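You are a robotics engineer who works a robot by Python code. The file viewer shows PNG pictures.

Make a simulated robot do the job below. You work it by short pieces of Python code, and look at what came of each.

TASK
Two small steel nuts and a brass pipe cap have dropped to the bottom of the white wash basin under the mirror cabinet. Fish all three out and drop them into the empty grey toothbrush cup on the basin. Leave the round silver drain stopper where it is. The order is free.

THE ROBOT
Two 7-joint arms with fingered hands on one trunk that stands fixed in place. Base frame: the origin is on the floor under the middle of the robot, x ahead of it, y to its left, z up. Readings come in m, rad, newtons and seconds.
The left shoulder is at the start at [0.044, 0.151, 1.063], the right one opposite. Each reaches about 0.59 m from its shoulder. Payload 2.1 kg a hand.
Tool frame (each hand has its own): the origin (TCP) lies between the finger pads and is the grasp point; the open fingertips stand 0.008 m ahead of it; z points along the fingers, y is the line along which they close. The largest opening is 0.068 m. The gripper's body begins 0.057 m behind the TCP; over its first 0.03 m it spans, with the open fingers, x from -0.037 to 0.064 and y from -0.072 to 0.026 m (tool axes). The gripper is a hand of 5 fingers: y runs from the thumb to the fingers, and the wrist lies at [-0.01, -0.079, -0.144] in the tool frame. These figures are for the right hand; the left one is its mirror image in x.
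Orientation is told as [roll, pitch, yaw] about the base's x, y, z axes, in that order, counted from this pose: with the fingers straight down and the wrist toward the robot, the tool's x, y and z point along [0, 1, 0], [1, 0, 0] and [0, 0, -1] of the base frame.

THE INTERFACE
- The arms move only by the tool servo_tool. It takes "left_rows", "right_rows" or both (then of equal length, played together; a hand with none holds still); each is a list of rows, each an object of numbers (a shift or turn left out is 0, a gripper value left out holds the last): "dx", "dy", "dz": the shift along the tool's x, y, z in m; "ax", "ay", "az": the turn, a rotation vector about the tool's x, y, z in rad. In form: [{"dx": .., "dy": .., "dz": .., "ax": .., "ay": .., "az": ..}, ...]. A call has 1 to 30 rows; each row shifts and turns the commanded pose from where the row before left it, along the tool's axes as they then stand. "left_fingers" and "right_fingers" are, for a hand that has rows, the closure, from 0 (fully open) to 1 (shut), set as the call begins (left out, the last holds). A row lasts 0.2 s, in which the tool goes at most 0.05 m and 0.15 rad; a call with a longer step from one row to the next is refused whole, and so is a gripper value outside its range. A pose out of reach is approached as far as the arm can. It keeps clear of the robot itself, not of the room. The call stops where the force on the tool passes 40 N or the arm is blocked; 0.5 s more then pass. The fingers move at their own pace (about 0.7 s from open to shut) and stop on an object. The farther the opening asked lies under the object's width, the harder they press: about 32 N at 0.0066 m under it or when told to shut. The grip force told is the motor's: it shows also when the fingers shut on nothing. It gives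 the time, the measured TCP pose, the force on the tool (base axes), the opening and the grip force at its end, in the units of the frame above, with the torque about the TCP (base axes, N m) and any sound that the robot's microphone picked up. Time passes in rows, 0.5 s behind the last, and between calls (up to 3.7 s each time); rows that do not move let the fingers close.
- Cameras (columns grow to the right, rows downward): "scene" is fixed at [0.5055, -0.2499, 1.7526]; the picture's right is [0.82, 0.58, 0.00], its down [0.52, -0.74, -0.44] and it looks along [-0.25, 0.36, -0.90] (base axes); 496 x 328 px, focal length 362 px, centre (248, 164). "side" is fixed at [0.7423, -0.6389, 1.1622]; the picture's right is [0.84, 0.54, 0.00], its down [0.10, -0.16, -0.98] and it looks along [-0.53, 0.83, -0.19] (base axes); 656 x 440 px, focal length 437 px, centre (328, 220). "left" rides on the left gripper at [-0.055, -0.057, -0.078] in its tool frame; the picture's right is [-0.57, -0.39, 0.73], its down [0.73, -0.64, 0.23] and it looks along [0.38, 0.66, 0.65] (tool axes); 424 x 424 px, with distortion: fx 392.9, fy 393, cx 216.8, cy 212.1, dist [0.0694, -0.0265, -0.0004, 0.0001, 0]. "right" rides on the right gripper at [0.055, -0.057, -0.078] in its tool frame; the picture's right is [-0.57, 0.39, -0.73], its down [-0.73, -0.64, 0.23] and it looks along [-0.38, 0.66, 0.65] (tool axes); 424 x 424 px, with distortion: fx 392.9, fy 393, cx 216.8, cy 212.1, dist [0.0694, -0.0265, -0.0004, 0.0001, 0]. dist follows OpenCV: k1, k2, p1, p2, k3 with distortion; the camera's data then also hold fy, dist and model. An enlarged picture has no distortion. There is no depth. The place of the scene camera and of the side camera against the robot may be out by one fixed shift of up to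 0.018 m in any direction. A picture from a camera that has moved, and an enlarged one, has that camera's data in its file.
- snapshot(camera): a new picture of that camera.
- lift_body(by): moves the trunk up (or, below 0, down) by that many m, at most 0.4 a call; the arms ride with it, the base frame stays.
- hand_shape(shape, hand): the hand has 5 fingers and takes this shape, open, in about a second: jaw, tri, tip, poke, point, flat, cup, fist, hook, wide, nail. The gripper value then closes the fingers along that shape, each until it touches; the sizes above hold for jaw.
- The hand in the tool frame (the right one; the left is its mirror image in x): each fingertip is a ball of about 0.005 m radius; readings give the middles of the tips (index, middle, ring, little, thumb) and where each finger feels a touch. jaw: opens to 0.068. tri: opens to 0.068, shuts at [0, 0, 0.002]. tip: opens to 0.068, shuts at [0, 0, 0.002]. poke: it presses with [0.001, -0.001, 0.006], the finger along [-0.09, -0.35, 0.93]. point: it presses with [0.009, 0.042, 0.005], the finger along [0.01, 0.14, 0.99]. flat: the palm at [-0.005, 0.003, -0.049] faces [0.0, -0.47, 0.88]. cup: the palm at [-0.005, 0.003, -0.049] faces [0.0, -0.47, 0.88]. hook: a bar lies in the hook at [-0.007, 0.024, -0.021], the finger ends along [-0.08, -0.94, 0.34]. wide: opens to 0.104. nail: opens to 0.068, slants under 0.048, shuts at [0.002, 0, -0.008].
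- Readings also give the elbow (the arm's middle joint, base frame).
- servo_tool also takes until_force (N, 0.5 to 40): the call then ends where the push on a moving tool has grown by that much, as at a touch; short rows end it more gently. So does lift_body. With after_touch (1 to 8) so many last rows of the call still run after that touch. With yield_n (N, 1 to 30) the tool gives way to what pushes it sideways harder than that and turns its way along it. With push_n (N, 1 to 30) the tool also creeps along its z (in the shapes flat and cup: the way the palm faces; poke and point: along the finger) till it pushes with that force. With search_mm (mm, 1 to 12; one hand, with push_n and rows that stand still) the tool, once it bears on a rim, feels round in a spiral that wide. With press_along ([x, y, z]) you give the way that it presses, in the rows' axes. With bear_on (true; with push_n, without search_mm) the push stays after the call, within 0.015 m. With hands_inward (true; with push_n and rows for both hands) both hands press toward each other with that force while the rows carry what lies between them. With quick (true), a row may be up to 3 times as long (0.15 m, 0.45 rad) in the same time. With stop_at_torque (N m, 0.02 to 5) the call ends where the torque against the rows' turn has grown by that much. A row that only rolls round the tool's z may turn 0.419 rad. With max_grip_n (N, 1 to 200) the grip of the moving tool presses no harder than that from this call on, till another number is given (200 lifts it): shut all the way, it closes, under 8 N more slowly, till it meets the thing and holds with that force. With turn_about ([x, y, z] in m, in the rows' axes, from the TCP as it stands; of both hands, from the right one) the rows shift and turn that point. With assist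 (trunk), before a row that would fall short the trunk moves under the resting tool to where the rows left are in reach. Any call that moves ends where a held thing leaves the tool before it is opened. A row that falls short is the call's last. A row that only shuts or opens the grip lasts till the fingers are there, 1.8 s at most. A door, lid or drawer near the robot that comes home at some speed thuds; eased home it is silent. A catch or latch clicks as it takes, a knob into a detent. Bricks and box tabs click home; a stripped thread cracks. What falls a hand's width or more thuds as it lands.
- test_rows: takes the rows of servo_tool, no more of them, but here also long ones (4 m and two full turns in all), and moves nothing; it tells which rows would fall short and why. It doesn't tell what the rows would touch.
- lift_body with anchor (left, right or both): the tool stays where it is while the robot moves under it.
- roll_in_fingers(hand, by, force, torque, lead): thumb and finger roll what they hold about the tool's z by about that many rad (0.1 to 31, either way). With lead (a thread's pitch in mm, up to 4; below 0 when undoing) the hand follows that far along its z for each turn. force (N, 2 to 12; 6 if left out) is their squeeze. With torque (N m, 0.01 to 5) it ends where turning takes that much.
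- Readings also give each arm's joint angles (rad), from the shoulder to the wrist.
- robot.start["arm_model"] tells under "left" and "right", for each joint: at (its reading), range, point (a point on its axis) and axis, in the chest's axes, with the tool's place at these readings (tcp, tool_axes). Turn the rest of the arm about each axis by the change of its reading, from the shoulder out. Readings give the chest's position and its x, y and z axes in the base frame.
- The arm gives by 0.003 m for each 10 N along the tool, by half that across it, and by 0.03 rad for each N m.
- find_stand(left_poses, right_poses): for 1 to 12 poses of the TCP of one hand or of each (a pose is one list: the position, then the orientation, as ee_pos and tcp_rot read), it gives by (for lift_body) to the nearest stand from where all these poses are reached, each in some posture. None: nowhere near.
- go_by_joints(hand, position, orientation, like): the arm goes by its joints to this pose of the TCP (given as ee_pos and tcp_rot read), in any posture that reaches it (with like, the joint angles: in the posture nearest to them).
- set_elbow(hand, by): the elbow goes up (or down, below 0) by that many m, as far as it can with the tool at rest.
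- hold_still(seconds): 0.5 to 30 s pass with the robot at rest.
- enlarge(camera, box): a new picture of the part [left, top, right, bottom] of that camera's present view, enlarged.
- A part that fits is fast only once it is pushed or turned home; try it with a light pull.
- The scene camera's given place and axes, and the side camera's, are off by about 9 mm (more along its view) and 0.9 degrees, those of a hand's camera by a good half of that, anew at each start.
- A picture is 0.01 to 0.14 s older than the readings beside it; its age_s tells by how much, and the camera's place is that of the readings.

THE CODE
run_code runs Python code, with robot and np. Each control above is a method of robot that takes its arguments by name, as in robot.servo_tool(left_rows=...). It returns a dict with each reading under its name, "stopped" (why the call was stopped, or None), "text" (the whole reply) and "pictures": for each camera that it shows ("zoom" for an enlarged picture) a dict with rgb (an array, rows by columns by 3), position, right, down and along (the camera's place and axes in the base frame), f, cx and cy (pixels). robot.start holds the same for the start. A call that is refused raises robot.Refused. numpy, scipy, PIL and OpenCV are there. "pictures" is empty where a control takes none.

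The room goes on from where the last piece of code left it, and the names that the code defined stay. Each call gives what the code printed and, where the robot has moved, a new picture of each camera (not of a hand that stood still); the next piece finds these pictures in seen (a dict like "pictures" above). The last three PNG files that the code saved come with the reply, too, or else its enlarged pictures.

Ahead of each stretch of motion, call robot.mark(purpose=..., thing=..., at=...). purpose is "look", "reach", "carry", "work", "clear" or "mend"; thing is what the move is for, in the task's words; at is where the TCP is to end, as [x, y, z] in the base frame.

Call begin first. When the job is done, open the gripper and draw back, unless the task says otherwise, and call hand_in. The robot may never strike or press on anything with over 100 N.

Request:
begin()

```text
The code runs in /workdir/runs/start0.
time_s: 0.0
left_ee_pos: [0.3632, 0.1652, 1.1961]
left_tcp_rot: [-0.001, 0.002, 0.0]
left_ft_force: [0.8, 0.7, 0.2]
left_ft_torque: [-0.01, 0.01, -0.01]
left_opening: 0.0679
left_finger_force: 0.1
left_shape: jaw
left_fingertips: [[-0.0049, 0.0377, 0.0025], [0.0069, 0.0383, 0.0026], [0.0182, 0.0388, -0.0004], [0.0283, 0.037, -0.0123], [0.0003, -0.0387, 0.0014]]
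left_joint angles: [2.234, 0.618, -1.035, 1.299, 1.353, -2.012, 0.613]
left_elbow: [0.2001, 0.2598, 1.1716]
right_ee_pos: [0.3377, -0.1651, 1.2794]
right_tcp_rot: [0.0, -0.001, -0.001]
right_ft_force: [0.1, -0.2, -0.7]
right_ft_torque: [-0.02, -0.01, 0.01]
right_opening: 0.0672
right_finger_force: 0.0
right_shape: jaw
right_fingertips: [[0.0037, 0.0372, 0.001], [-0.0069, 0.0386, 0.003], [-0.0184, 0.0393, -0.0003], [-0.0289, 0.0372, -0.0125], [0.0007, -0.0396, 0.0013]]
right_joint angles: [2.658, 0.33, -1.361, 0.576, -1.662, 2.009, -2.882]
right_elbow: [0.1598, -0.1985, 1.246]
trunk travel left (down, up): [-0.304, 0.6]
chest position: [0.0258, 0.0007, 1.0663]
chest axes: [[0.9942, -0.0002, -0.1075], [0.0002, 1.0, -0.0002], [0.1075, 0.0001, 0.9942]]
at 0 s; pictures: scene, right, left, side
```

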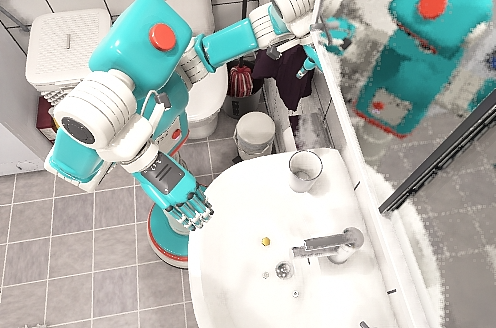

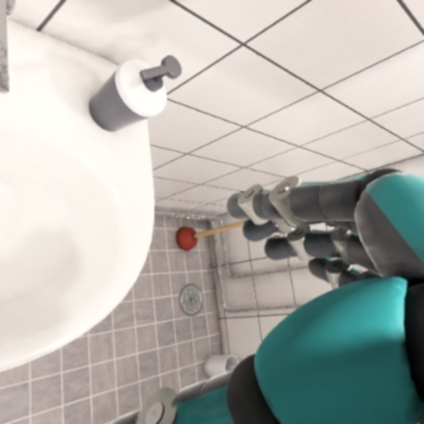

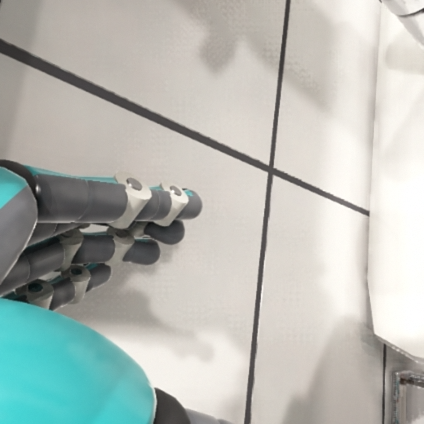

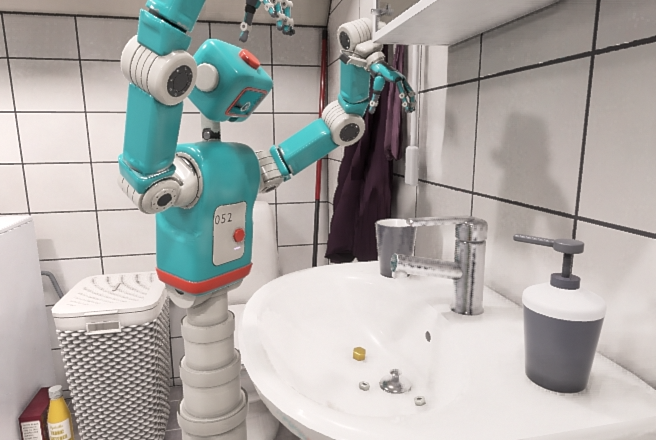

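```python
import numpy as np, json
from PIL import Image
print(robot.start.keys())
print(json.dumps(robot.start['arm_model'],default=str))
for c,p in robot.start['pictures'].items():
    print(c,{k:v for k,v in p.items() if k!='rgb'})
Z={}
r=robot.enlarge(camera='scene',box=[245,225,325,305]); Z['sc1']=r['pictures']['zoom']
print(r['text'])
r=robot.enlarge(camera='side',box=[340,330,440,420]); Z['si1']=r['pictures']['zoom']
print(r['text'])
for k,p in Z.items(): print(k,p['rgb'].shape,{k:v for k,v in p.items() if k!='rgb'})
```

```text
dict_keys(['stopped', 'text', 'time_s', 'left_ee_pos', 'left_tcp_rot', 'left_ft_force', 'left_ft_torque', 'left_opening', 'left_finger_force', 'left_shape', 'left_fingertips', 'left_joint angles', 'left_elbow', 'right_ee_pos', 'right_tcp_rot', 'right_ft_force', 'right_ft_torque', 'right_opening', 'right_finger_force', 'right_shape', 'right_fingertips', 'right_joint angles', 'right_elbow', 'trunk travel left (down, up)', 'chest position', 'chest axes', 'pictures', 'arm_model'])
{"left": {"at": [2.23385, 0.61732, -1.03446, 1.29852, 1.35333, -2.01306, 0.61244], "range": [[-1.15192, 2.96706], [-0.40143, 2.56563], [-2.56563, 2.56563], [0.03491, 2.51327], [-2.86234, 2.86234], [-2.00713, 2.00713], [-3.00197, 3.00197]], "point": [[0.0179, 0.0915, -0.0011], [0.0179, 0.1507, -0.0011], [0.0599, 0.1886, 0.0319], [0.1599, 0.2593, 0.1268], [0.191, 0.2447, 0.187], [0.2247, 0.1735, 0.2992], [0.2623, 0.1735, 0.2591]], "axis": [[0.0, -1.0, -0.0002], [-0.6172, -0.0001, 0.7868], [-0.6416, -0.5788, -0.5033], [0.7633, -0.4166, -0.4939], [-0.2459, 0.5196, -0.8183], [-0.4188, -0.8183, -0.3937], [-0.6848, -0.0002, 0.7287]], "slides": [false, false, false, false, false, false, false], "tcp": [0.319, 0.1636, 0.1648], "tool_axes": [[-0.0002, 1.0, 0.0], [0.9941, 0.0002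, 0.1083], [0.1083, 0.0001, -0.9941]]}, "right": {"at": [2.65814, 0.32952, -1.36205, 0.57561, -1.6619, 2.00852, -2.88189], "range": [[-1.15192, 2.96706], [-0.40143, 2.56563], [-2.56563, 2.56563], [0.03491, 2.51327], [-2.86234, 2.86234], [-2.00713, 2.00713], [-3.00197, 3.00197]], "point": [[0.0179, -0.0918, -0.0012], [0.0179, -0.151, -0.0012], [0.0466, -0.1722, 0.0538], [0.1126, -0.1982, 0.1915], [0.1419, -0.2074, 0.2537], [0.1895, -0.1756, 0.3783], [0.2272, -0.1756, 0.3382]], "axis": [[0.0, -1.0, -0.0002], [0.8864, 0.0001, -0.463], [0.4381, -0.3237, 0.8386], [-0.8982, -0.1961, 0.3935], [0.3473, 0.2324, 0.9085], [-0.1867, 0.9666, -0.1758], [0.6851, -0.0002, -0.7284]], "slides": [false, false, false, false, false, false, false], "tcp": [0.2839, -0.1657, 0.2439], "tool_axes": [[0.0004, 1.0, 0.0001], [0.9941, -0.0004, 0.1088], [0.1088, 0.0001, -0.9941]]}}
scene {'position': array([ 0.5055, -0.2499,  1.7526]), 'right': array([0.8179, 0.5754, 0.    ]), 'down': array([ 0.5173, -0.7354, -0.4377]), 'along': array([-0.2519,  0.358 , -0.8991]), 'f': 361.8, 'cx': 248.0, 'cy': 164.0, 'age_s': 0.022}
right {'position': array([ 0.2813, -0.1082,  1.357 ]), 'right': array([ 0.3881, -0.5665,  0.7269]), 'down': array([-0.6415, -0.7324, -0.2283]), 'along': array([ 0.6618, -0.3777, -0.6476]), 'f': 392.9, 'cx': 216.8, 'cy': 212.1, 'fy': 393.0, 'dist': array([ 0.0694, -0.0265, -0.0004,  0.0001,  0.    ]), 'model': 'radial', 'age_s': 0.043}
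left {'position': array([0.3055, 0.1087, 1.273 ]), 'right': array([-0.3868, -0.5663, -0.7279]), 'down': array([-0.6408,  0.7326, -0.2295]), 'along': array([ 0.6633,  0.3776, -0.6462]), 'f': 392.9, 'cx': 216.8, 'cy': 212.1, 'fy': 393.0, 'dist': array([ 0.0694, -0.0265, -0.0004,  0.0001,  0.    ]), 'model': 'radial', 'age_s': 0.044}
side {'position': array([ 0.7423, -0.6389,  1.1622]), 'right': array([0.8443, 0.5358, 0.    ]), 'down': array([ 0.1038, -0.1636, -0.981 ]), 'along': array([-0.5257,  0.8283, -0.1938]), 'f': 436.8, 'cx': 328.0, 'cy': 220.0, 'age_s': 0.039}
4.10 times; it has an f, cx and cy of its own
4.89 times; it has an f, cx and cy of its own
sc1 (328, 496, 3) {'position': array([ 0.5055, -0.2499,  1.7526]), 'right': array([0.8179, 0.5754, 0.    ]), 'down': array([ 0.5173, -0.7354, -0.4377]), 'along': array([-0.2519,  0.358 , -0.8991]), 'f': 1483.3, 'cx': 96.3, 'cy': -250.1, 'age_s': 0.022}
si1 (440, 656, 3) {'position': array([ 0.7423, -0.6389,  1.1622]), 'right': array([0.8443, 0.5358, 0.    ]), 'down': array([ 0.1038, -0.1636, -0.981 ]), 'along': array([-0.5257,  0.8283, -0.1938]), 'f': 2135.5, 'cx': 24.9, 'cy': -537.8, 'age_s': 0.039}
at 0 s; pictures: 002_zoom.png, 003_zoom.png
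```

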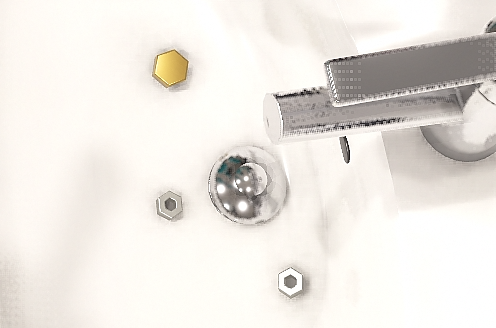

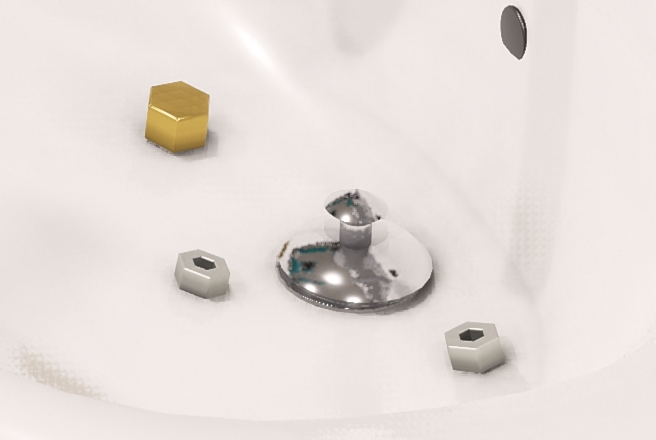

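```python
def ray(p,u,v):
    d=p['right']*(u-p['cx'])/p['f']+p['down']*(v-p['cy'])/p.get('fy',p['f'])+p['along']
    return np.array(p['position']),d/np.linalg.norm(d)
def tri(*rs):
    A=np.zeros((3,3));b=np.zeros(3)
    for o,d in rs:
        M=np.eye(3)-np.outer(d,d);A+=M;b+=M@o
    x=np.linalg.solve(A,b)
    return x,[round(float(np.linalg.norm(np.cross(x-o,d))),4) for o,d in rs]
def proj(p,X):
    v=np.array(X)-p['position'];z=v@p['along']
    return np.array([p['cx']+p['f']*(v@p['right'])/z,p['cy']+p.get('fy',p['f'])*(v@p['down'])/z])
np.set_printoptions(precision=4,suppress=True)
for n,a,b in [('cap top',(171,68),(179,100)),('nutA top',(170,205),(203,263)),('nutB top',(290,282),(472,335)),('stopper knob',(250,178),(356,200)),('overflow',(345,150),(513,32))]:
    print(n,*tri(ray(Z['sc1'],*a),ray(Z['si1'],*b)))
r=robot.enlarge(camera='scene',box=[260,135,380,275]); Z['sc2']=r['pictures']['zoom']
r=robot.enlarge(camera='side',box=[350,190,510,330]); Z['si2']=r['pictures']['zoom']
r=robot.enlarge(camera='scene',box=[170,120,430,328]); Z['sc3']=r['pictures']['zoom']
```

```text
cap top [ 0.4132 -0.0272  0.7969] [0.0042, 0.0042]
nutA top [ 0.4599 -0.0974  0.786 ] [0.0041, 0.0041]
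nutB top [ 0.5464 -0.0937  0.7895] [0.0044, 0.0044]
stopper knob [ 0.493  -0.0567  0.7979] [0.0045, 0.0045]
overflow [ 0.5308 -0.0214  0.851 ] [0.0037, 0.0037]
at 0 s; pictures: 004_zoom.png, 005_zoom.png, 006_zoom.png
```

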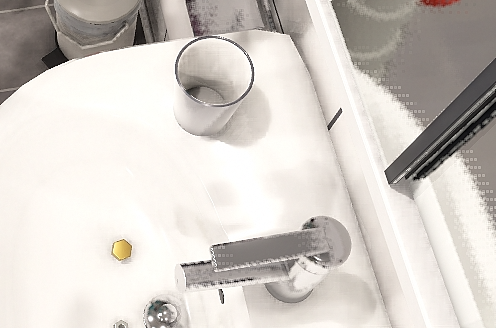

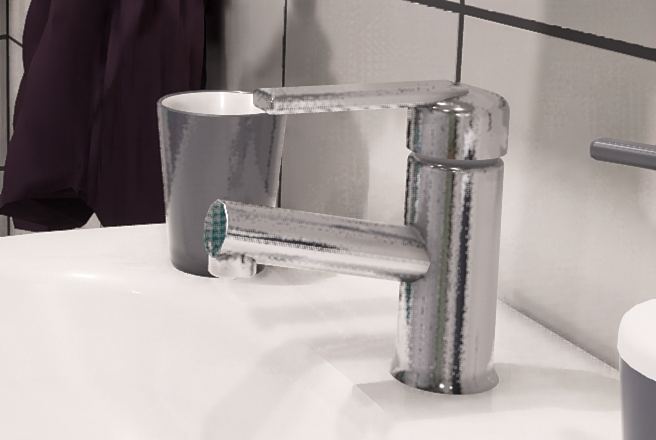

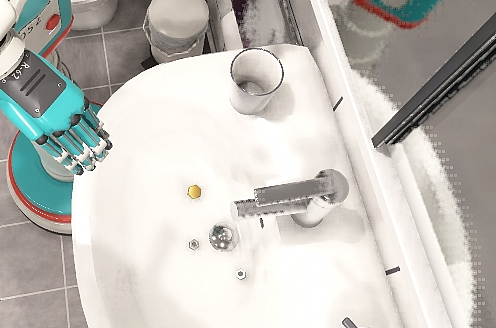

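```python
for n,a,b in [('cup rim c',(214.5,70.5),(223,102)),('spout tip c',(180,277),(215,227)),('lever tip',(213,258),(260,98)),('tap top',(326,241),(458,95)),('tap base',(290,280),(445,378))]:
    print(n,*tri(ray(Z['sc2'],*a),ray(Z['si2'],*b)))
from scipy.spatial.transform import Rotation as Rot
R0=np.array([[0,1,0],[1,0,0],[0,0,-1.]]).T
def Rof(rpy): return Rot.from_euler('xyz',rpy).as_matrix()@R0
S=robot.start
for h in ['left','right']:
    R=Rof(S[h+'_tcp_rot']);P=np.array(S[h+'_ee_pos'])
    for t in S[h+'_fingertips']:
        X=P+R@np.array(t)
        print(h,X,proj(S['pictures']['scene'],X),proj(S['pictures']['side'],X))
r=robot.enlarge(camera='scene',box=[150,160,240,245]); Z['sc4']=r['pictures']['zoom']
r=robot.enlarge(camera='side',box=[330,0,480,140]); Z['si4']=r['pictures']['zoom']
r=robot.enlarge(camera='scene',box=[250,0,380,100]); Z['sc5']=r['pictures']['zoom']
```

```text
cup rim c [0.4077 0.1289 0.9937] [0.0036, 0.0036]
spout tip c [ 0.4873 -0.0593  0.9743] [0.003, 0.003]
lever tip [ 0.5026 -0.045   1.0358] [0.0023, 0.0023]
tap top [0.5752 0.0243 1.0332] [0.003, 0.003]
tap base [0.5778 0.0225 0.8895] [0.0033, 0.0033]
left [0.4009 0.1603 1.1935] [328.5498 104.5443] [401.1826 117.0349]
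left [0.4015 0.1721 1.1934] [331.9286 100.4839] [403.8919 117.2817]
left [0.402  0.1834 1.1964] [335.4504  95.629 ] [406.4529 115.8871]
left [0.4002 0.1935 1.2083] [338.6505  87.685 ] [407.8035 109.8779]
left [0.3245 0.1655 1.1948] [295.3035  83.4308] [366.8557 117.2439]
right [ 0.3749 -0.1614  1.2784] [206.7906 219.2249] [286.0501  42.3178]
right [ 0.3763 -0.172   1.2764] [202.9177 226.445 ] [281.8294  42.4177]
right [ 0.377  -0.1835  1.2797] [197.6845 232.9251] [276.4768  37.9696]
right [ 0.3749 -0.194   1.2919] [190.1322 236.0129] [269.4833  26.0723]
right [ 0.2981 -0.1644  1.2781] [162.4992 190.6371] [240.6736  48.351 ]
at 0 s; pictures: 007_zoom.png, 008_zoom.png, 009_zoom.png
```

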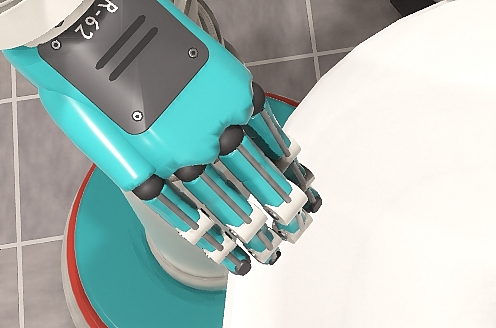

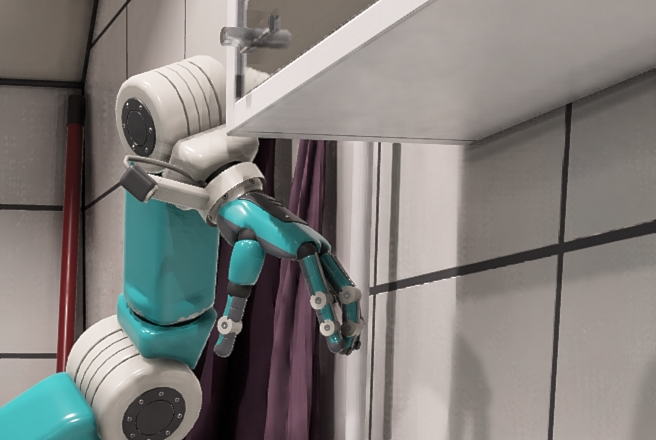

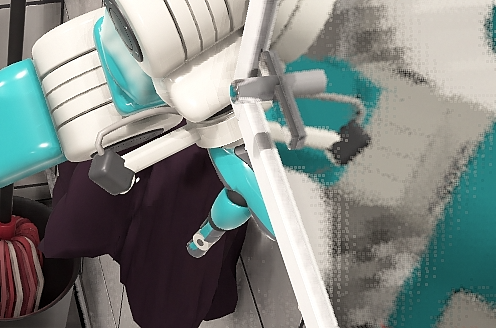

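```python
pts={'cap':[0.413,-0.027,0.787],'A':[0.460,-0.097,0.785],'B':[0.546,-0.094,0.787],'cup':[0.408,0.129,1.0]}
for h in ['right','left']:
  for n,p in pts.items():
    out=[]
    for yaw in [-60,-40,-20,0,20,40,60]:
        r=robot.find_stand(**{h+'_poses':[p+[0,0,np.radians(yaw)]]})
        out.append((yaw,r.get('by')))
    print(h,n,out)
print(r)
```

```text
right cap [(-60, -0.2), (-40, -0.1), (-20, -0.1), (0, 0.0), (20, 0.0), (40, -0.1), (60, -0.1)]
right A [(-60, -0.2), (-40, -0.2), (-20, -0.1), (0, -0.1), (20, -0.1), (40, -0.2), (60, -0.2)]
right B [(-60, None), (-40, None), (-20, None), (0, None), (20, None), (40, None), (60, None)]
right cup [(-60, None), (-40, None), (-20, None), (0, 0.0), (20, 0.0), (40, 0.0), (60, 0.0)]
left cap [(-60, -0.2), (-40, -0.1), (-20, -0.1), (0, -0.1), (20, -0.1), (40, -0.2), (60, -0.2)]
left A [(-60, -0.2), (-40, -0.2), (-20, -0.2), (0, -0.2), (20, None), (40, None), (60, None)]
left B [(-60, None), (-40, None), (-20, None), (0, None), (20, None), (40, None), (60, None)]
left cup [(-60, 0.0), (-40, 0.0), (-20, 0.0), (0, 0.0), (20, 0.0), (40, 0.0), (60, 0.0)]
{'stopped': None, 'text': 'by: 0.0', 'by': 0.0, 'pictures': {}}
at 0 s; pictures: scene, side
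```

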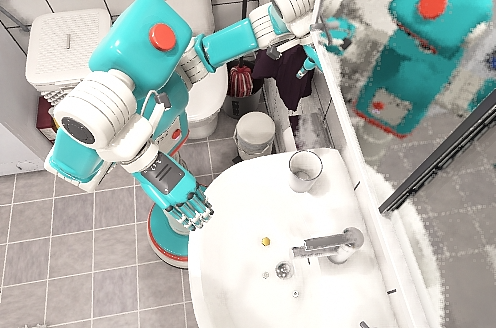

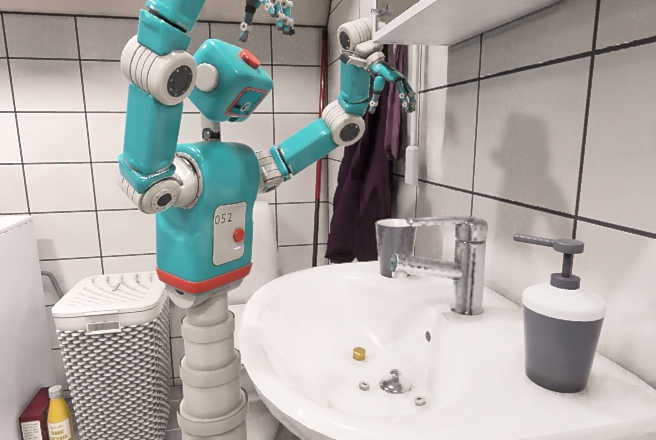

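```python
def sv(name,rgb): Image.fromarray(np.asarray(rgb).astype(np.uint8)).save(name)
def stretch(rgb,lo=200,hi=255):
    return np.clip((rgb.astype(float)-lo)/(hi-lo)*255,0,255)
r=robot.enlarge(camera='side',box=[230,230,560,440]); Z['si6']=r['pictures']['zoom']
r=robot.enlarge(camera='scene',box=[180,140,420,328]); Z['sc6']=r['pictures']['zoom']
import cv2
sv('a.png',cv2.resize(stretch(Z['si6']['rgb'],190,250),None,fx=1.6,fy=1.6))
sv('b.png',cv2.resize(stretch(Z['sc6']['rgb'],215,255),None,fx=2,fy=2))
sv('c.png',cv2.resize(stretch(robot.start['pictures']['right']['rgb'],200,255),None,fx=2,fy=2))
```

```text
at 0 s; pictures: a.png, b.png, c.png
```

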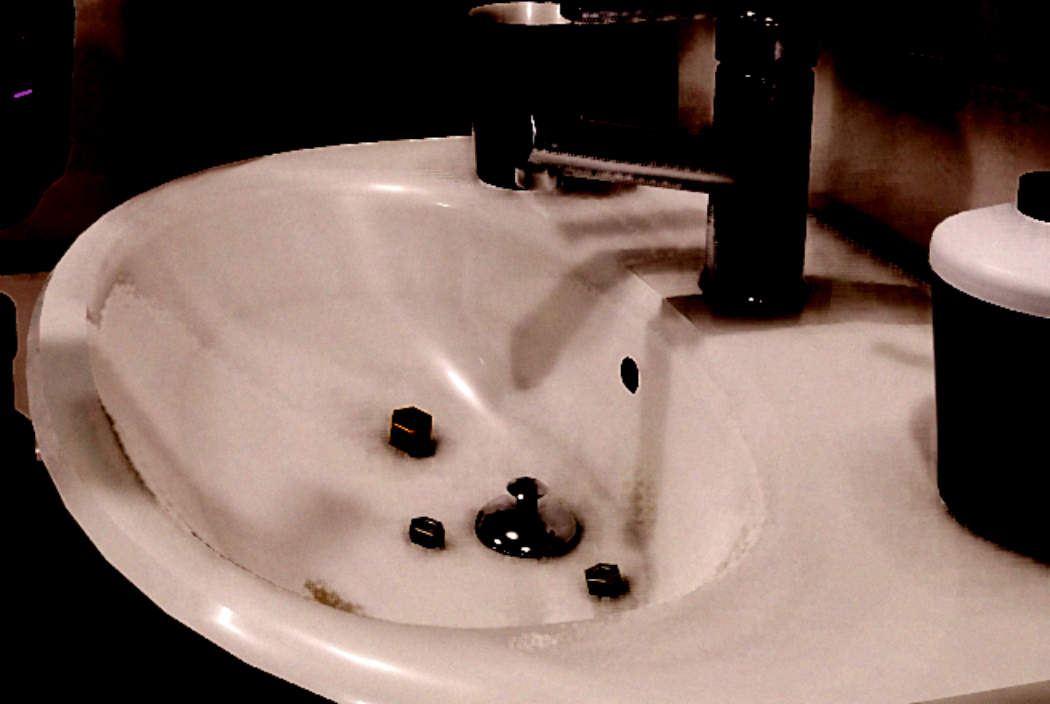

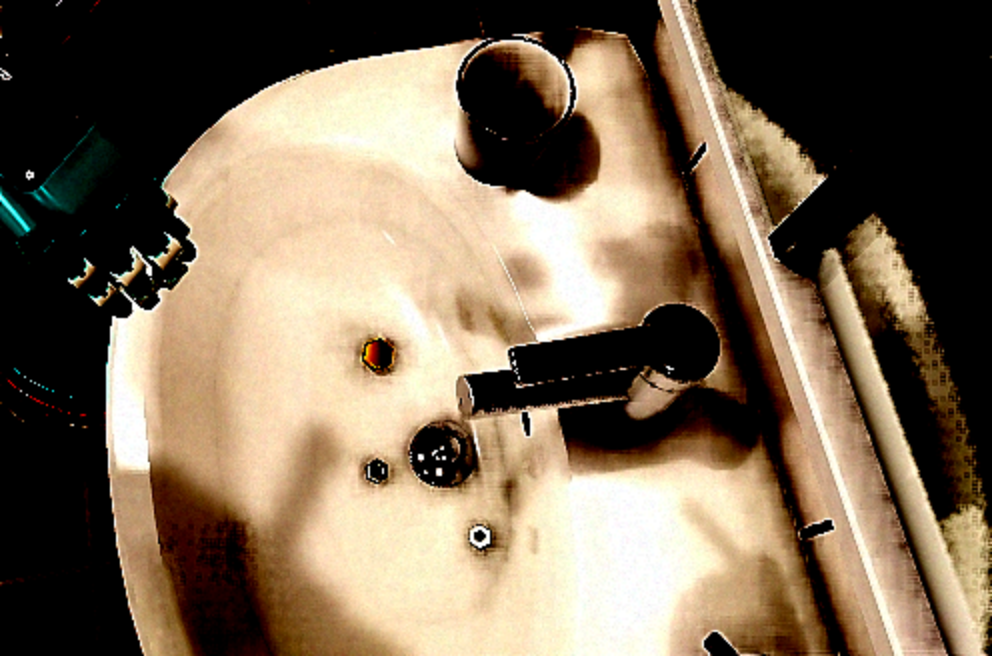

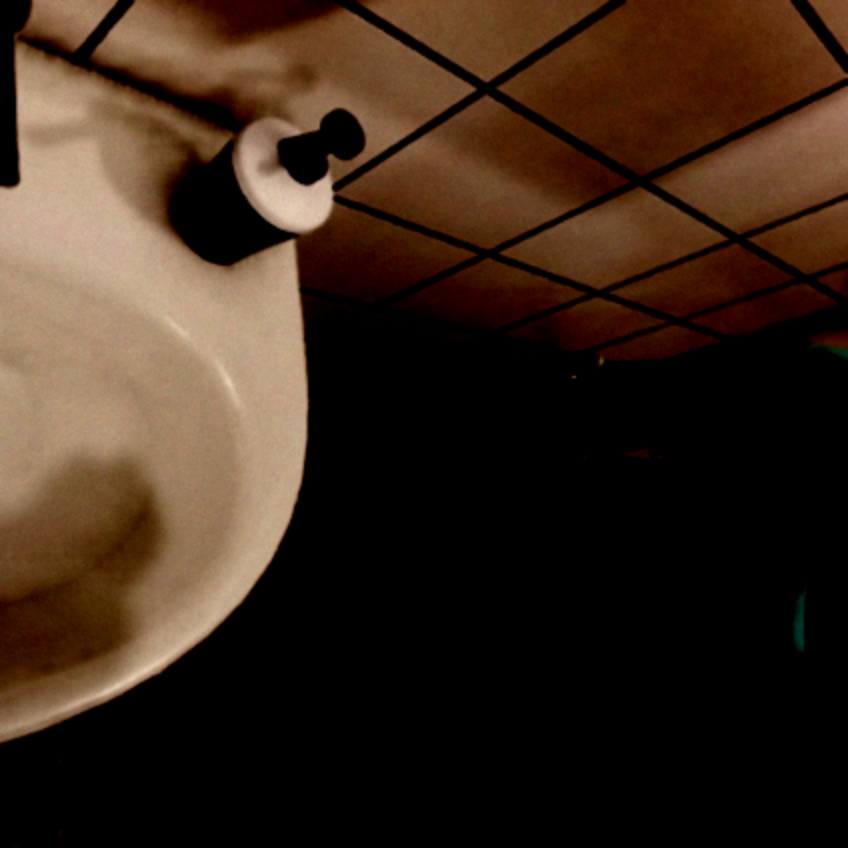

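```python
AM=robot.start['arm_model']
def fk(h,q,chest_p,chest_R,allpts=False):
    m=AM[h]; T=np.eye(4); pts=[];axes=[]
    for i in range(7):
        a=np.array(m['axis'][i]);a=a/np.linalg.norm(a);p=np.array(m['point'][i])
        pts.append(T[:3,:3]@p+T[:3,3]); axes.append(T[:3,:3]@a)
        R=Rot.from_rotvec(a*(q[i]-m['at'][i])).as_matrix()
        M=np.eye(4);M[:3,:3]=R;M[:3,3]=p-R@p
        T=T@M
    P=chest_p+chest_R@(T[:3,:3]@np.array(m['tcp'])+T[:3,3])
    R=chest_R@T[:3,:3]@np.array(m['tool_axes']).T
    if allpts: return P,R,[chest_p+chest_R@p for p in pts],[chest_R@a for a in axes]
    return P,R
CP=np.array(S['chest position']);CR=np.array(S['chest axes']).T
for h in ['left','right']:
    P,R,pp,aa=fk(h,S[h+'_joint angles'],CP,CR,True)
    print(h,P,S[h+'_ee_pos'],'\n',R,'\n',np.array(pp))
    print('wrist in tool',R.T@(pp[5]-P),R.T@(pp[6]-P),R.T@aa[6])
def Rlean(yaw,lean,leandir=None):
    # yaw of the pinch line; the fingers lean by 'lean' toward leandir (deg)
    if leandir is None: leandir=yaw
    ld=np.radians(leandir)
    ax=np.array([np.sin(ld),-np.cos(ld),0])
    return Rot.from_rotvec(ax*np.radians(lean)).as_matrix()@Rot.from_euler('z',np.radians(yaw)).as_matrix()@R0
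def rpy(R): return Rot.from_matrix(R@R0.T).as_euler('xyz')
print(Rlean(0,20)[:,2],rpy(Rlean(0,20)))
for lean in [5,10,15,20,25,30]:
    out=[]
    for yaw in [-30,-15,0,15,30,45]:
        r=robot.find_stand(right_poses=[pts['B']+list(rpy(Rlean(yaw,lean)))])
        out.append((yaw,r.get('by')))
    print(lean,out)
```

```text
left [0.3608 0.1644 1.1959] [0.3632, 0.1652, 1.1961] 
 [[-0.0009  1.      0.0019]
 [ 1.      0.0009 -0.0004]
 [-0.0005  0.0019 -1.    ]] 
 [[0.0435 0.0922 1.0633]
 [0.0435 0.1514 1.0633]
 [0.0888 0.1893 1.0915]
 [0.1984 0.2601 1.1751]
 [0.2358 0.2455 1.2316]
 [0.2814 0.1743 1.3395]
 [0.3145 0.1743 1.2956]]
wrist in tool [ 0.0099 -0.0792 -0.1438] [ 0.0099 -0.0462 -0.0999] [-0.0001 -0.6018 -0.7986]
right [ 0.3341 -0.1651  1.2783] [0.3377, -0.1651, 1.2794] 
 [[-0.0001  1.      0.0011]
 [ 1.      0.0001  0.0004]
 [ 0.0003  0.0011 -1.    ]] 
 [[ 0.0434 -0.0911  1.0632]
 [ 0.0434 -0.1503  1.0632]
 [ 0.0779 -0.1715  1.1148]
 [ 0.1583 -0.1976  1.2446]
 [ 0.1941 -0.2068  1.3033]
 [ 0.2548 -0.175   1.4221]
 [ 0.2879 -0.175   1.3782]]
wrist in tool [-0.0099 -0.0792 -0.1439] [-0.0099 -0.0461 -0.0999] [0.0001 0.6018 0.7987]
[ 0.342   0.     -0.9397] [ 0.     -0.3491  0.    ]
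5 [(-30, None), (-15, -0.2), (0, -0.2), (15, -0.2), (30, None), (45, None)]
10 [(-30, -0.2), (-15, -0.2), (0, -0.2), (15, -0.2), (30, -0.2), (45, None)]
15 [(-30, -0.2), (-15, -0.2), (0, -0.2), (15, -0.2), (30, -0.2), (45, None)]
20 [(-30, -0.2), (-15, -0.2), (0, -0.2), (15, -0.2), (30, -0.2), (45, -0.2)]
25 [(-30, -0.2), (-15, -0.2), (0, -0.2), (15, -0.2), (30, -0.2), (45, -0.2)]
30 [(-30, -0.2), (-15, -0.2), (0, -0.2), (15, -0.2), (30, -0.2), (45, -0.2)]
at 0 s; pictures: scene, side
```

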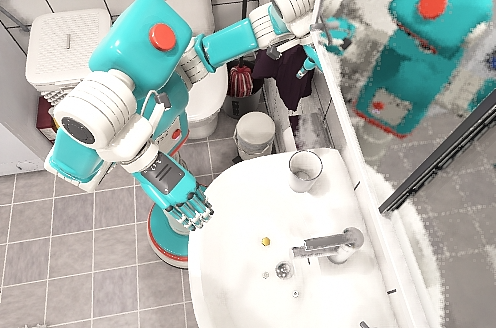

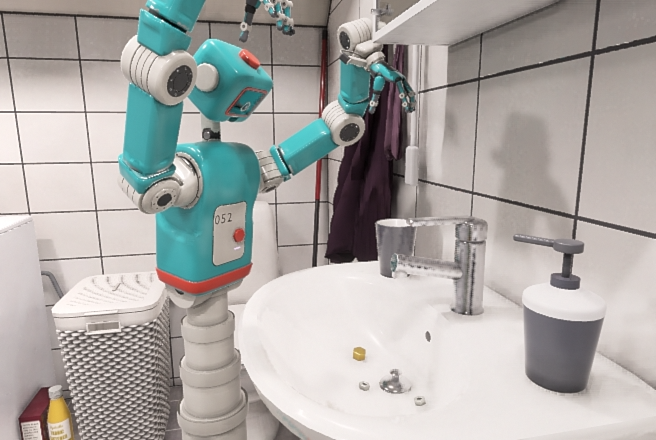

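```python
from scipy.optimize import least_squares
for q4 in [0.035,0.15,0.3,0.45,0.576,0.8,1.0,1.3]:
    q=list(S['right_joint angles']);q[3]=q4
    P,R,pp,aa=fk('right',q,CP,CR,True);print(q4,np.linalg.norm(pp[5]-pp[1]))
def row(P0,R0_,P1,R1):
    d=R0_.T@(np.array(P1)-P0);a=Rot.from_matrix(R0_.T@R1).as_rotvec()
    return dict(dx=float(d[0]),dy=float(d[1]),dz=float(d[2]),ax=float(a[0]),ay=float(a[1]),az=float(a[2]))
Pr=np.array(S['right_ee_pos']);Rr=Rof(S['right_tcp_rot'])
for n,yaw,lean in [('cap',0,0),('A',0,0),('B',0,0),('B',0,10),('B',0,20),('B',0,30)]:
    p=np.array(pts[n]);R=Rlean(yaw,lean)
    w=np.array([0.38,-0.12,1.0])
    r=robot.test_rows(right_rows=[row(Pr,Rr,w,R),row(w,R,p,R)])
    print(n,yaw,lean,r['text'])
def onz(p,u,v,z):
    o,d=ray(p,u,v);return o+d*(z-o[2])/d[2]
print('scene rim')
for u,v in [(630,36),(560,30),(450,42),(310,70),(230,115),(165,185),(112,330),(106,420),(112,520),(135,650)]:
    print(onz(Z['sc6'],u/2,v/2,0.89))
print('side rim')
for u,v in [(470,136),(265,155),(105,215),(45,280),(27,370),(45,470),(100,550),(200,640),(335,703)]:
    print(onz(Z['si6'],u/1.6,v/1.6,0.89),onz(Z['si6'],u/1.6,v/1.6,0.875))
print('side inner')
for u,v in [(400,188),(200,215),(110,300),(92,370),(150,490),(300,600),(500,628),(700,590),(765,510),(740,400),(690,325),(630,270),(540,205)]:
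    print(onz(Z['si6'],u/1.6,v/1.6,0.885))
```

```text
0.035 0.4208696798386178
0.15 0.4226734458238301
0.3 0.4229293679492841
0.45 0.4208109728531785
0.576 0.4172050534712895
0.8 0.4067271166075262
1.0 0.3930675392699813
1.3 0.3652838335802816
cap 0 0 every row is in reach
right fingertips at the last pose, as now bent (base frame): [[0.448, -0.023, 0.783], [0.449, -0.034, 0.782], [0.449, -0.045, 0.785], [0.447, -0.055, 0.797], [0.371, -0.027, 0.784]]
A 0 0 every row is in reach
right fingertips at the last pose, as now bent (base frame): [[0.495, -0.093, 0.781], [0.496, -0.104, 0.78], [0.496, -0.115, 0.783], [0.495, -0.125, 0.795], [0.418, -0.097, 0.782]]
B 0 0 right hand would fall short: row 2 (row 2: the arm is stretched; short by 0.024 m and 0.0 rad; the last pose is in reach with the trunk moved by -0.1 m; with assist the robot looks for a place from which the rows are in reach)
right fingertips at the last pose, as now bent (base frame): [[0.581, -0.09, 0.783], [0.582, -0.101, 0.782], [0.582, -0.112, 0.785], [0.581, -0.122, 0.797], [0.504, -0.094, 0.784]]
B 0 10 right hand would fall short: row 2 (row 2: the arm is stretched; short by 0.006 m and 0.0 rad; the last pose is in reach with the trunk moved by -0.1 m; with assist the robot looks for a place from which the rows are in reach)
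right fingertips at the last pose, as now bent (base frame): [[0.581, -0.09, 0.79], [0.582, -0.101, 0.789], [0.582, -0.112, 0.792], [0.578, -0.122, 0.803], [0.505, -0.094, 0.777]]
B 0 20 every row is in reach
right fingertips at the last pose, as now bent (base frame): [[0.58, -0.09, 0.796], [0.581, -0.101, 0.796], [0.58, -0.112, 0.798], [0.574, -0.122, 0.809], [0.507, -0.094, 0.771]]
B 0 30 right hand would fall short: row 2 (row 2: joint 5 at its end (1 is at the shoulder); short by 0.189 m and 0.0 rad; another posture of the arm reaches the last pose; with assist the robot looks for a place from which the rows are in reach)
right fingertips at the last pose, as now bent (base frame): [[0.577, -0.09, 0.802], [0.579, -0.101, 0.802], [0.577, -0.112, 0.805], [0.57, -0.122, 0.814], [0.51, -0.094, 0.765]]
scene rim
[0.4399 0.2677 0.89  ]
[0.3929 0.2411 0.89  ]
[0.3287 0.1831 0.89  ]
[0.2542 0.1011 0.89  ]
[0.2269 0.0357 0.89  ]
[ 0.2217 -0.0367  0.89  ]
[ 0.2582 -0.1428  0.89  ]
[ 0.2938 -0.1929  0.89  ]
[ 0.3376 -0.2404  0.89  ]
[ 0.3982 -0.2922  0.89  ]
side rim
[0.344  0.1905 0.89  ] [0.322  0.2362 0.875 ]
[0.2501 0.0797 0.89  ] [0.223  0.1193 0.875 ]
[ 0.2373 -0.0638  0.89  ] [ 0.2095 -0.0321  0.875 ]
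[ 0.2748 -0.1533  0.89  ] [ 0.249  -0.1266  0.875 ]
[ 0.338  -0.2322  0.89  ] [ 0.3157 -0.2097  0.875 ]
[ 0.4022 -0.2896  0.89  ] [ 0.3835 -0.2704  0.875 ]
[ 0.4539 -0.3182  0.89  ] [ 0.438  -0.3005  0.875 ]
[ 0.511 -0.338  0.89 ] [ 0.4983 -0.3214  0.875 ]
[ 0.5603 -0.3398  0.89  ] [ 0.5503 -0.3233  0.875 ]
side inner
[0.3496 0.0815 0.885 ]
[ 0.2747 -0.0236  0.885 ]
[ 0.3111 -0.1461  0.885 ]
[ 0.3548 -0.2093  0.885 ]
[ 0.4388 -0.2729  0.885 ]
[ 0.522  -0.2989  0.885 ]
[ 0.5829 -0.2772  0.885 ]
[ 0.63  -0.224  0.885]
[ 0.6354 -0.1641  0.885 ]
[ 0.6041 -0.0842  0.885 ]
[ 0.563  -0.0212  0.885 ]
[0.5153 0.0296 0.885 ]
[0.435  0.0987 0.885 ]
at 0 s; pictures: scene, side
```

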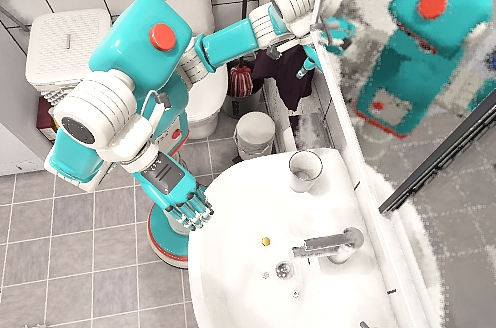

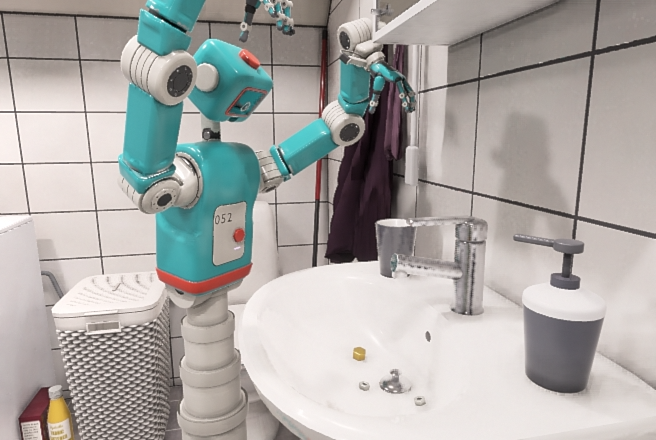

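```python
from PIL import ImageDraw
def zoom(cam,u,v,k=6):
    W,H={'scene':(496,328),'side':(656,440),'right':(424,424),'left':(424,424)}[cam]
    w,h=W/k/2,H/k/2
    u=min(max(u,w),W-w);v=min(max(v,h),H-h)
    return robot.enlarge(camera=cam,box=[u-w,v-h,u+w,v+h])['pictures']['zoom']
def tips(r,h='right'):
    R=Rof(r[h+'_tcp_rot']);P=np.array(r[h+'_ee_pos'])
    return [P+R@np.array(t) for t in r[h+'_fingertips']]
def show(name,p,X=(),k=2,rad=0.005,lo=None,hi=255):
    rgb=p['rgb'] if lo is None else stretch(p['rgb'],lo,hi)
    im=Image.fromarray(np.asarray(rgb).astype(np.uint8)).resize((int(p['rgb'].shape[1]*k),int(p['rgb'].shape[0]*k)),Image.BICUBIC)
    d=ImageDraw.Draw(im)
    for x in X:
        u,v=proj(p,x)*k; r_=max(2,rad*p['f']/((np.array(x)-p['position'])@p['along'])*k)
        d.ellipse([u-r_,v-r_,u+r_,v+r_],outline=(255,0,0))
    im.save(name)
Z['t1']=zoom('side',385,105);show('a.png',Z['t1'],tips(S,'left'),k=1.5)
Z['t2']=zoom('side',268,30);show('b.png',Z['t2'],tips(S,'right'),k=1.5)
Z['t3']=zoom('scene',200,215);show('c.png',Z['t3'],tips(S,'right'),k=2)
```

```text
at 0 s; pictures: a.png, b.png, c.png
```

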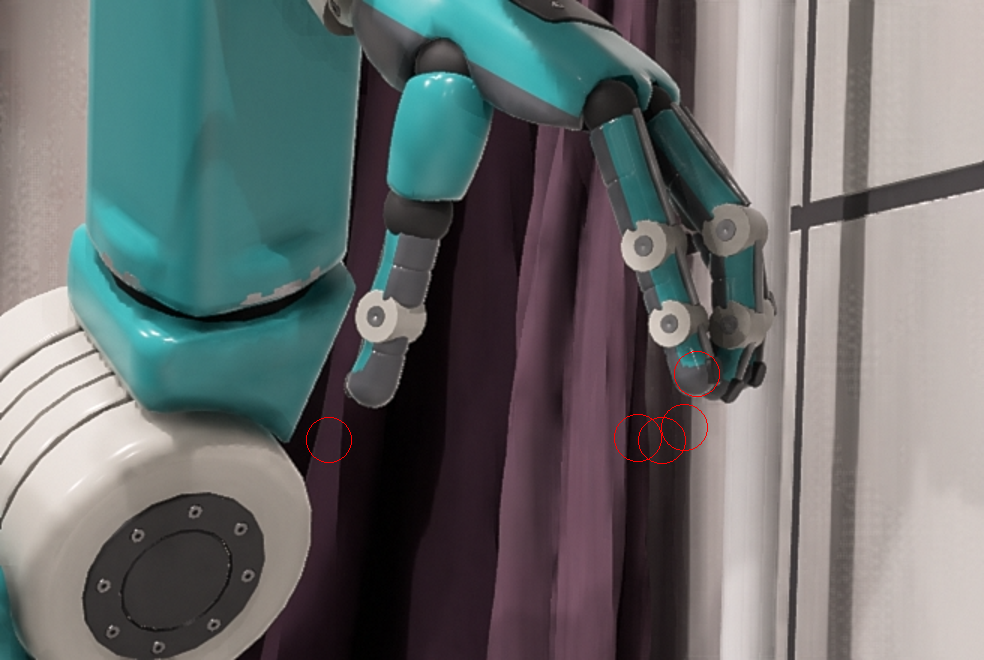

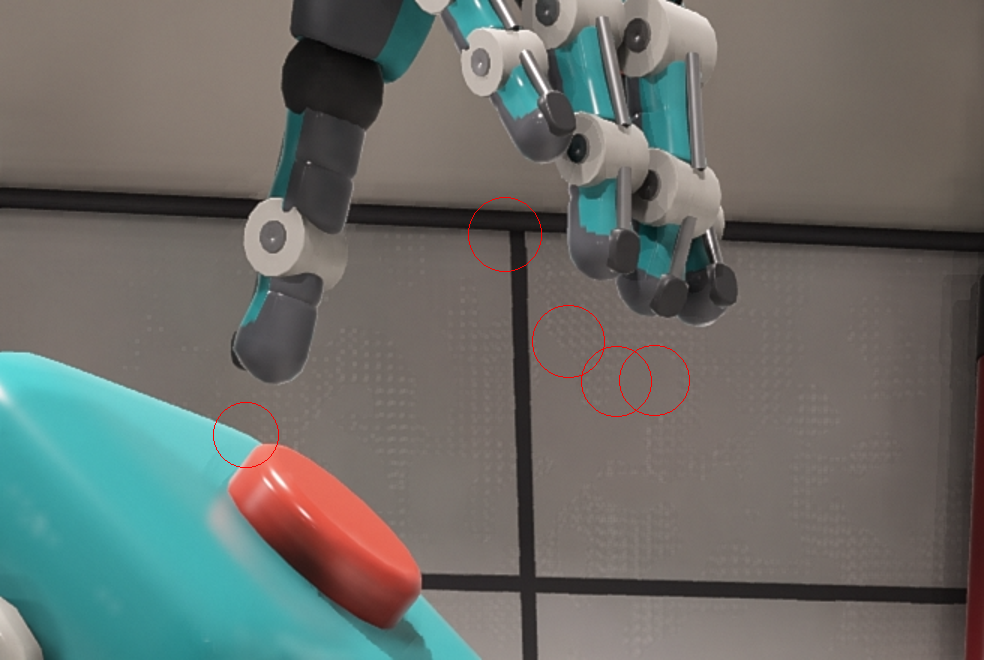

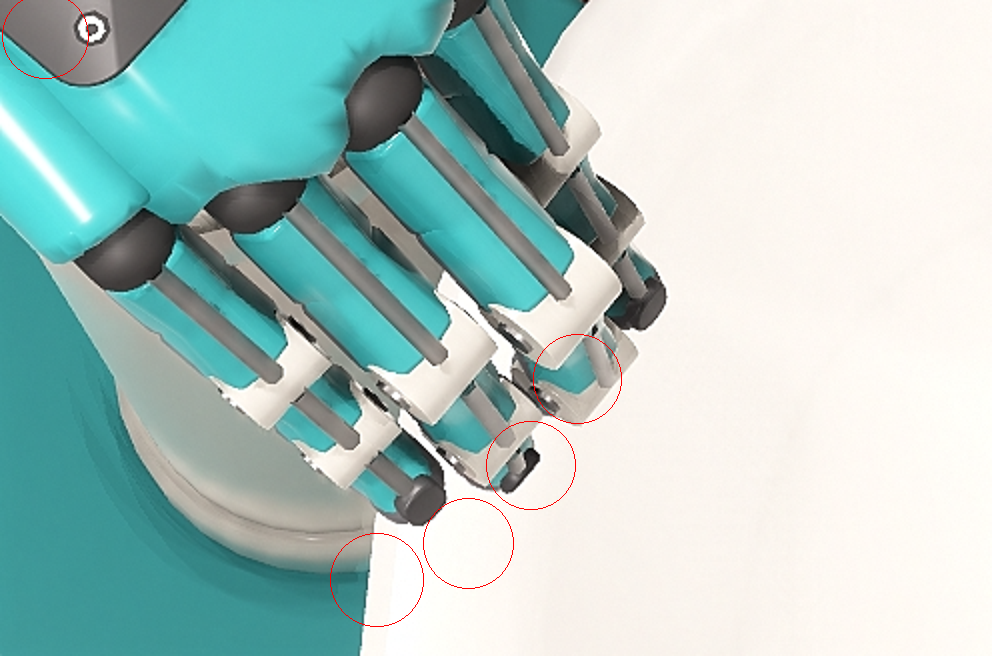

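```python
Z['t4']=zoom('scene',300,75);show('a.png',Z['t4'],tips(S,'left'),k=2)
Z['p1']=zoom('scene',282,268,5.2);Z['p2']=zoom('side',392,375,6)
def crop(p,u,v,w=40,k=6):
    a=p['rgb'][v-w:v+w,u-w:u+w]
    return cv2.resize(a,None,fx=k,fy=k,interpolation=cv2.INTER_CUBIC)
tops={'cap':[0.4132,-0.0272,0.7969],'A':[0.4599,-0.0974,0.786],'B':[0.5464,-0.0937,0.7895]}
CRP={}
for key,w,k,fn in [('p1',25,8,'b.png'),('p2',50,4,'c.png')]:
    ims=[]
    for n,(ua,va,ub,vb) in {'cap':(171,68,178,115),'A':(170,205,203,272),'B':(290,282,472,346)}.items():
        src=Z['sc1'] if key=='p1' else Z['si1']
        o,d=ray(src,*((ua,va) if key=='p1' else (ub,vb)))
        u,v=np.round(proj(Z[key],o+d)).astype(int)
        CRP[key,n]=(u-w,v-w,k);ims.append(crop(Z[key],u,v,w,k))
    sv(fn,np.hstack(ims))
print(CRP)
```

```text
{('p1', 'cap'): (np.int64(141), np.int64(2), 8), ('p1', 'A'): (np.int64(140), np.int64(175), 8), ('p1', 'B'): (np.int64(292), np.int64(273), 8), ('p2', 'cap'): (np.int64(82), np.int64(41), 4), ('p2', 'A'): (np.int64(113), np.int64(234), 4), ('p2', 'B'): (np.int64(442), np.int64(324), 4)}
at 0 s; pictures: a.png, b.png, c.png
```

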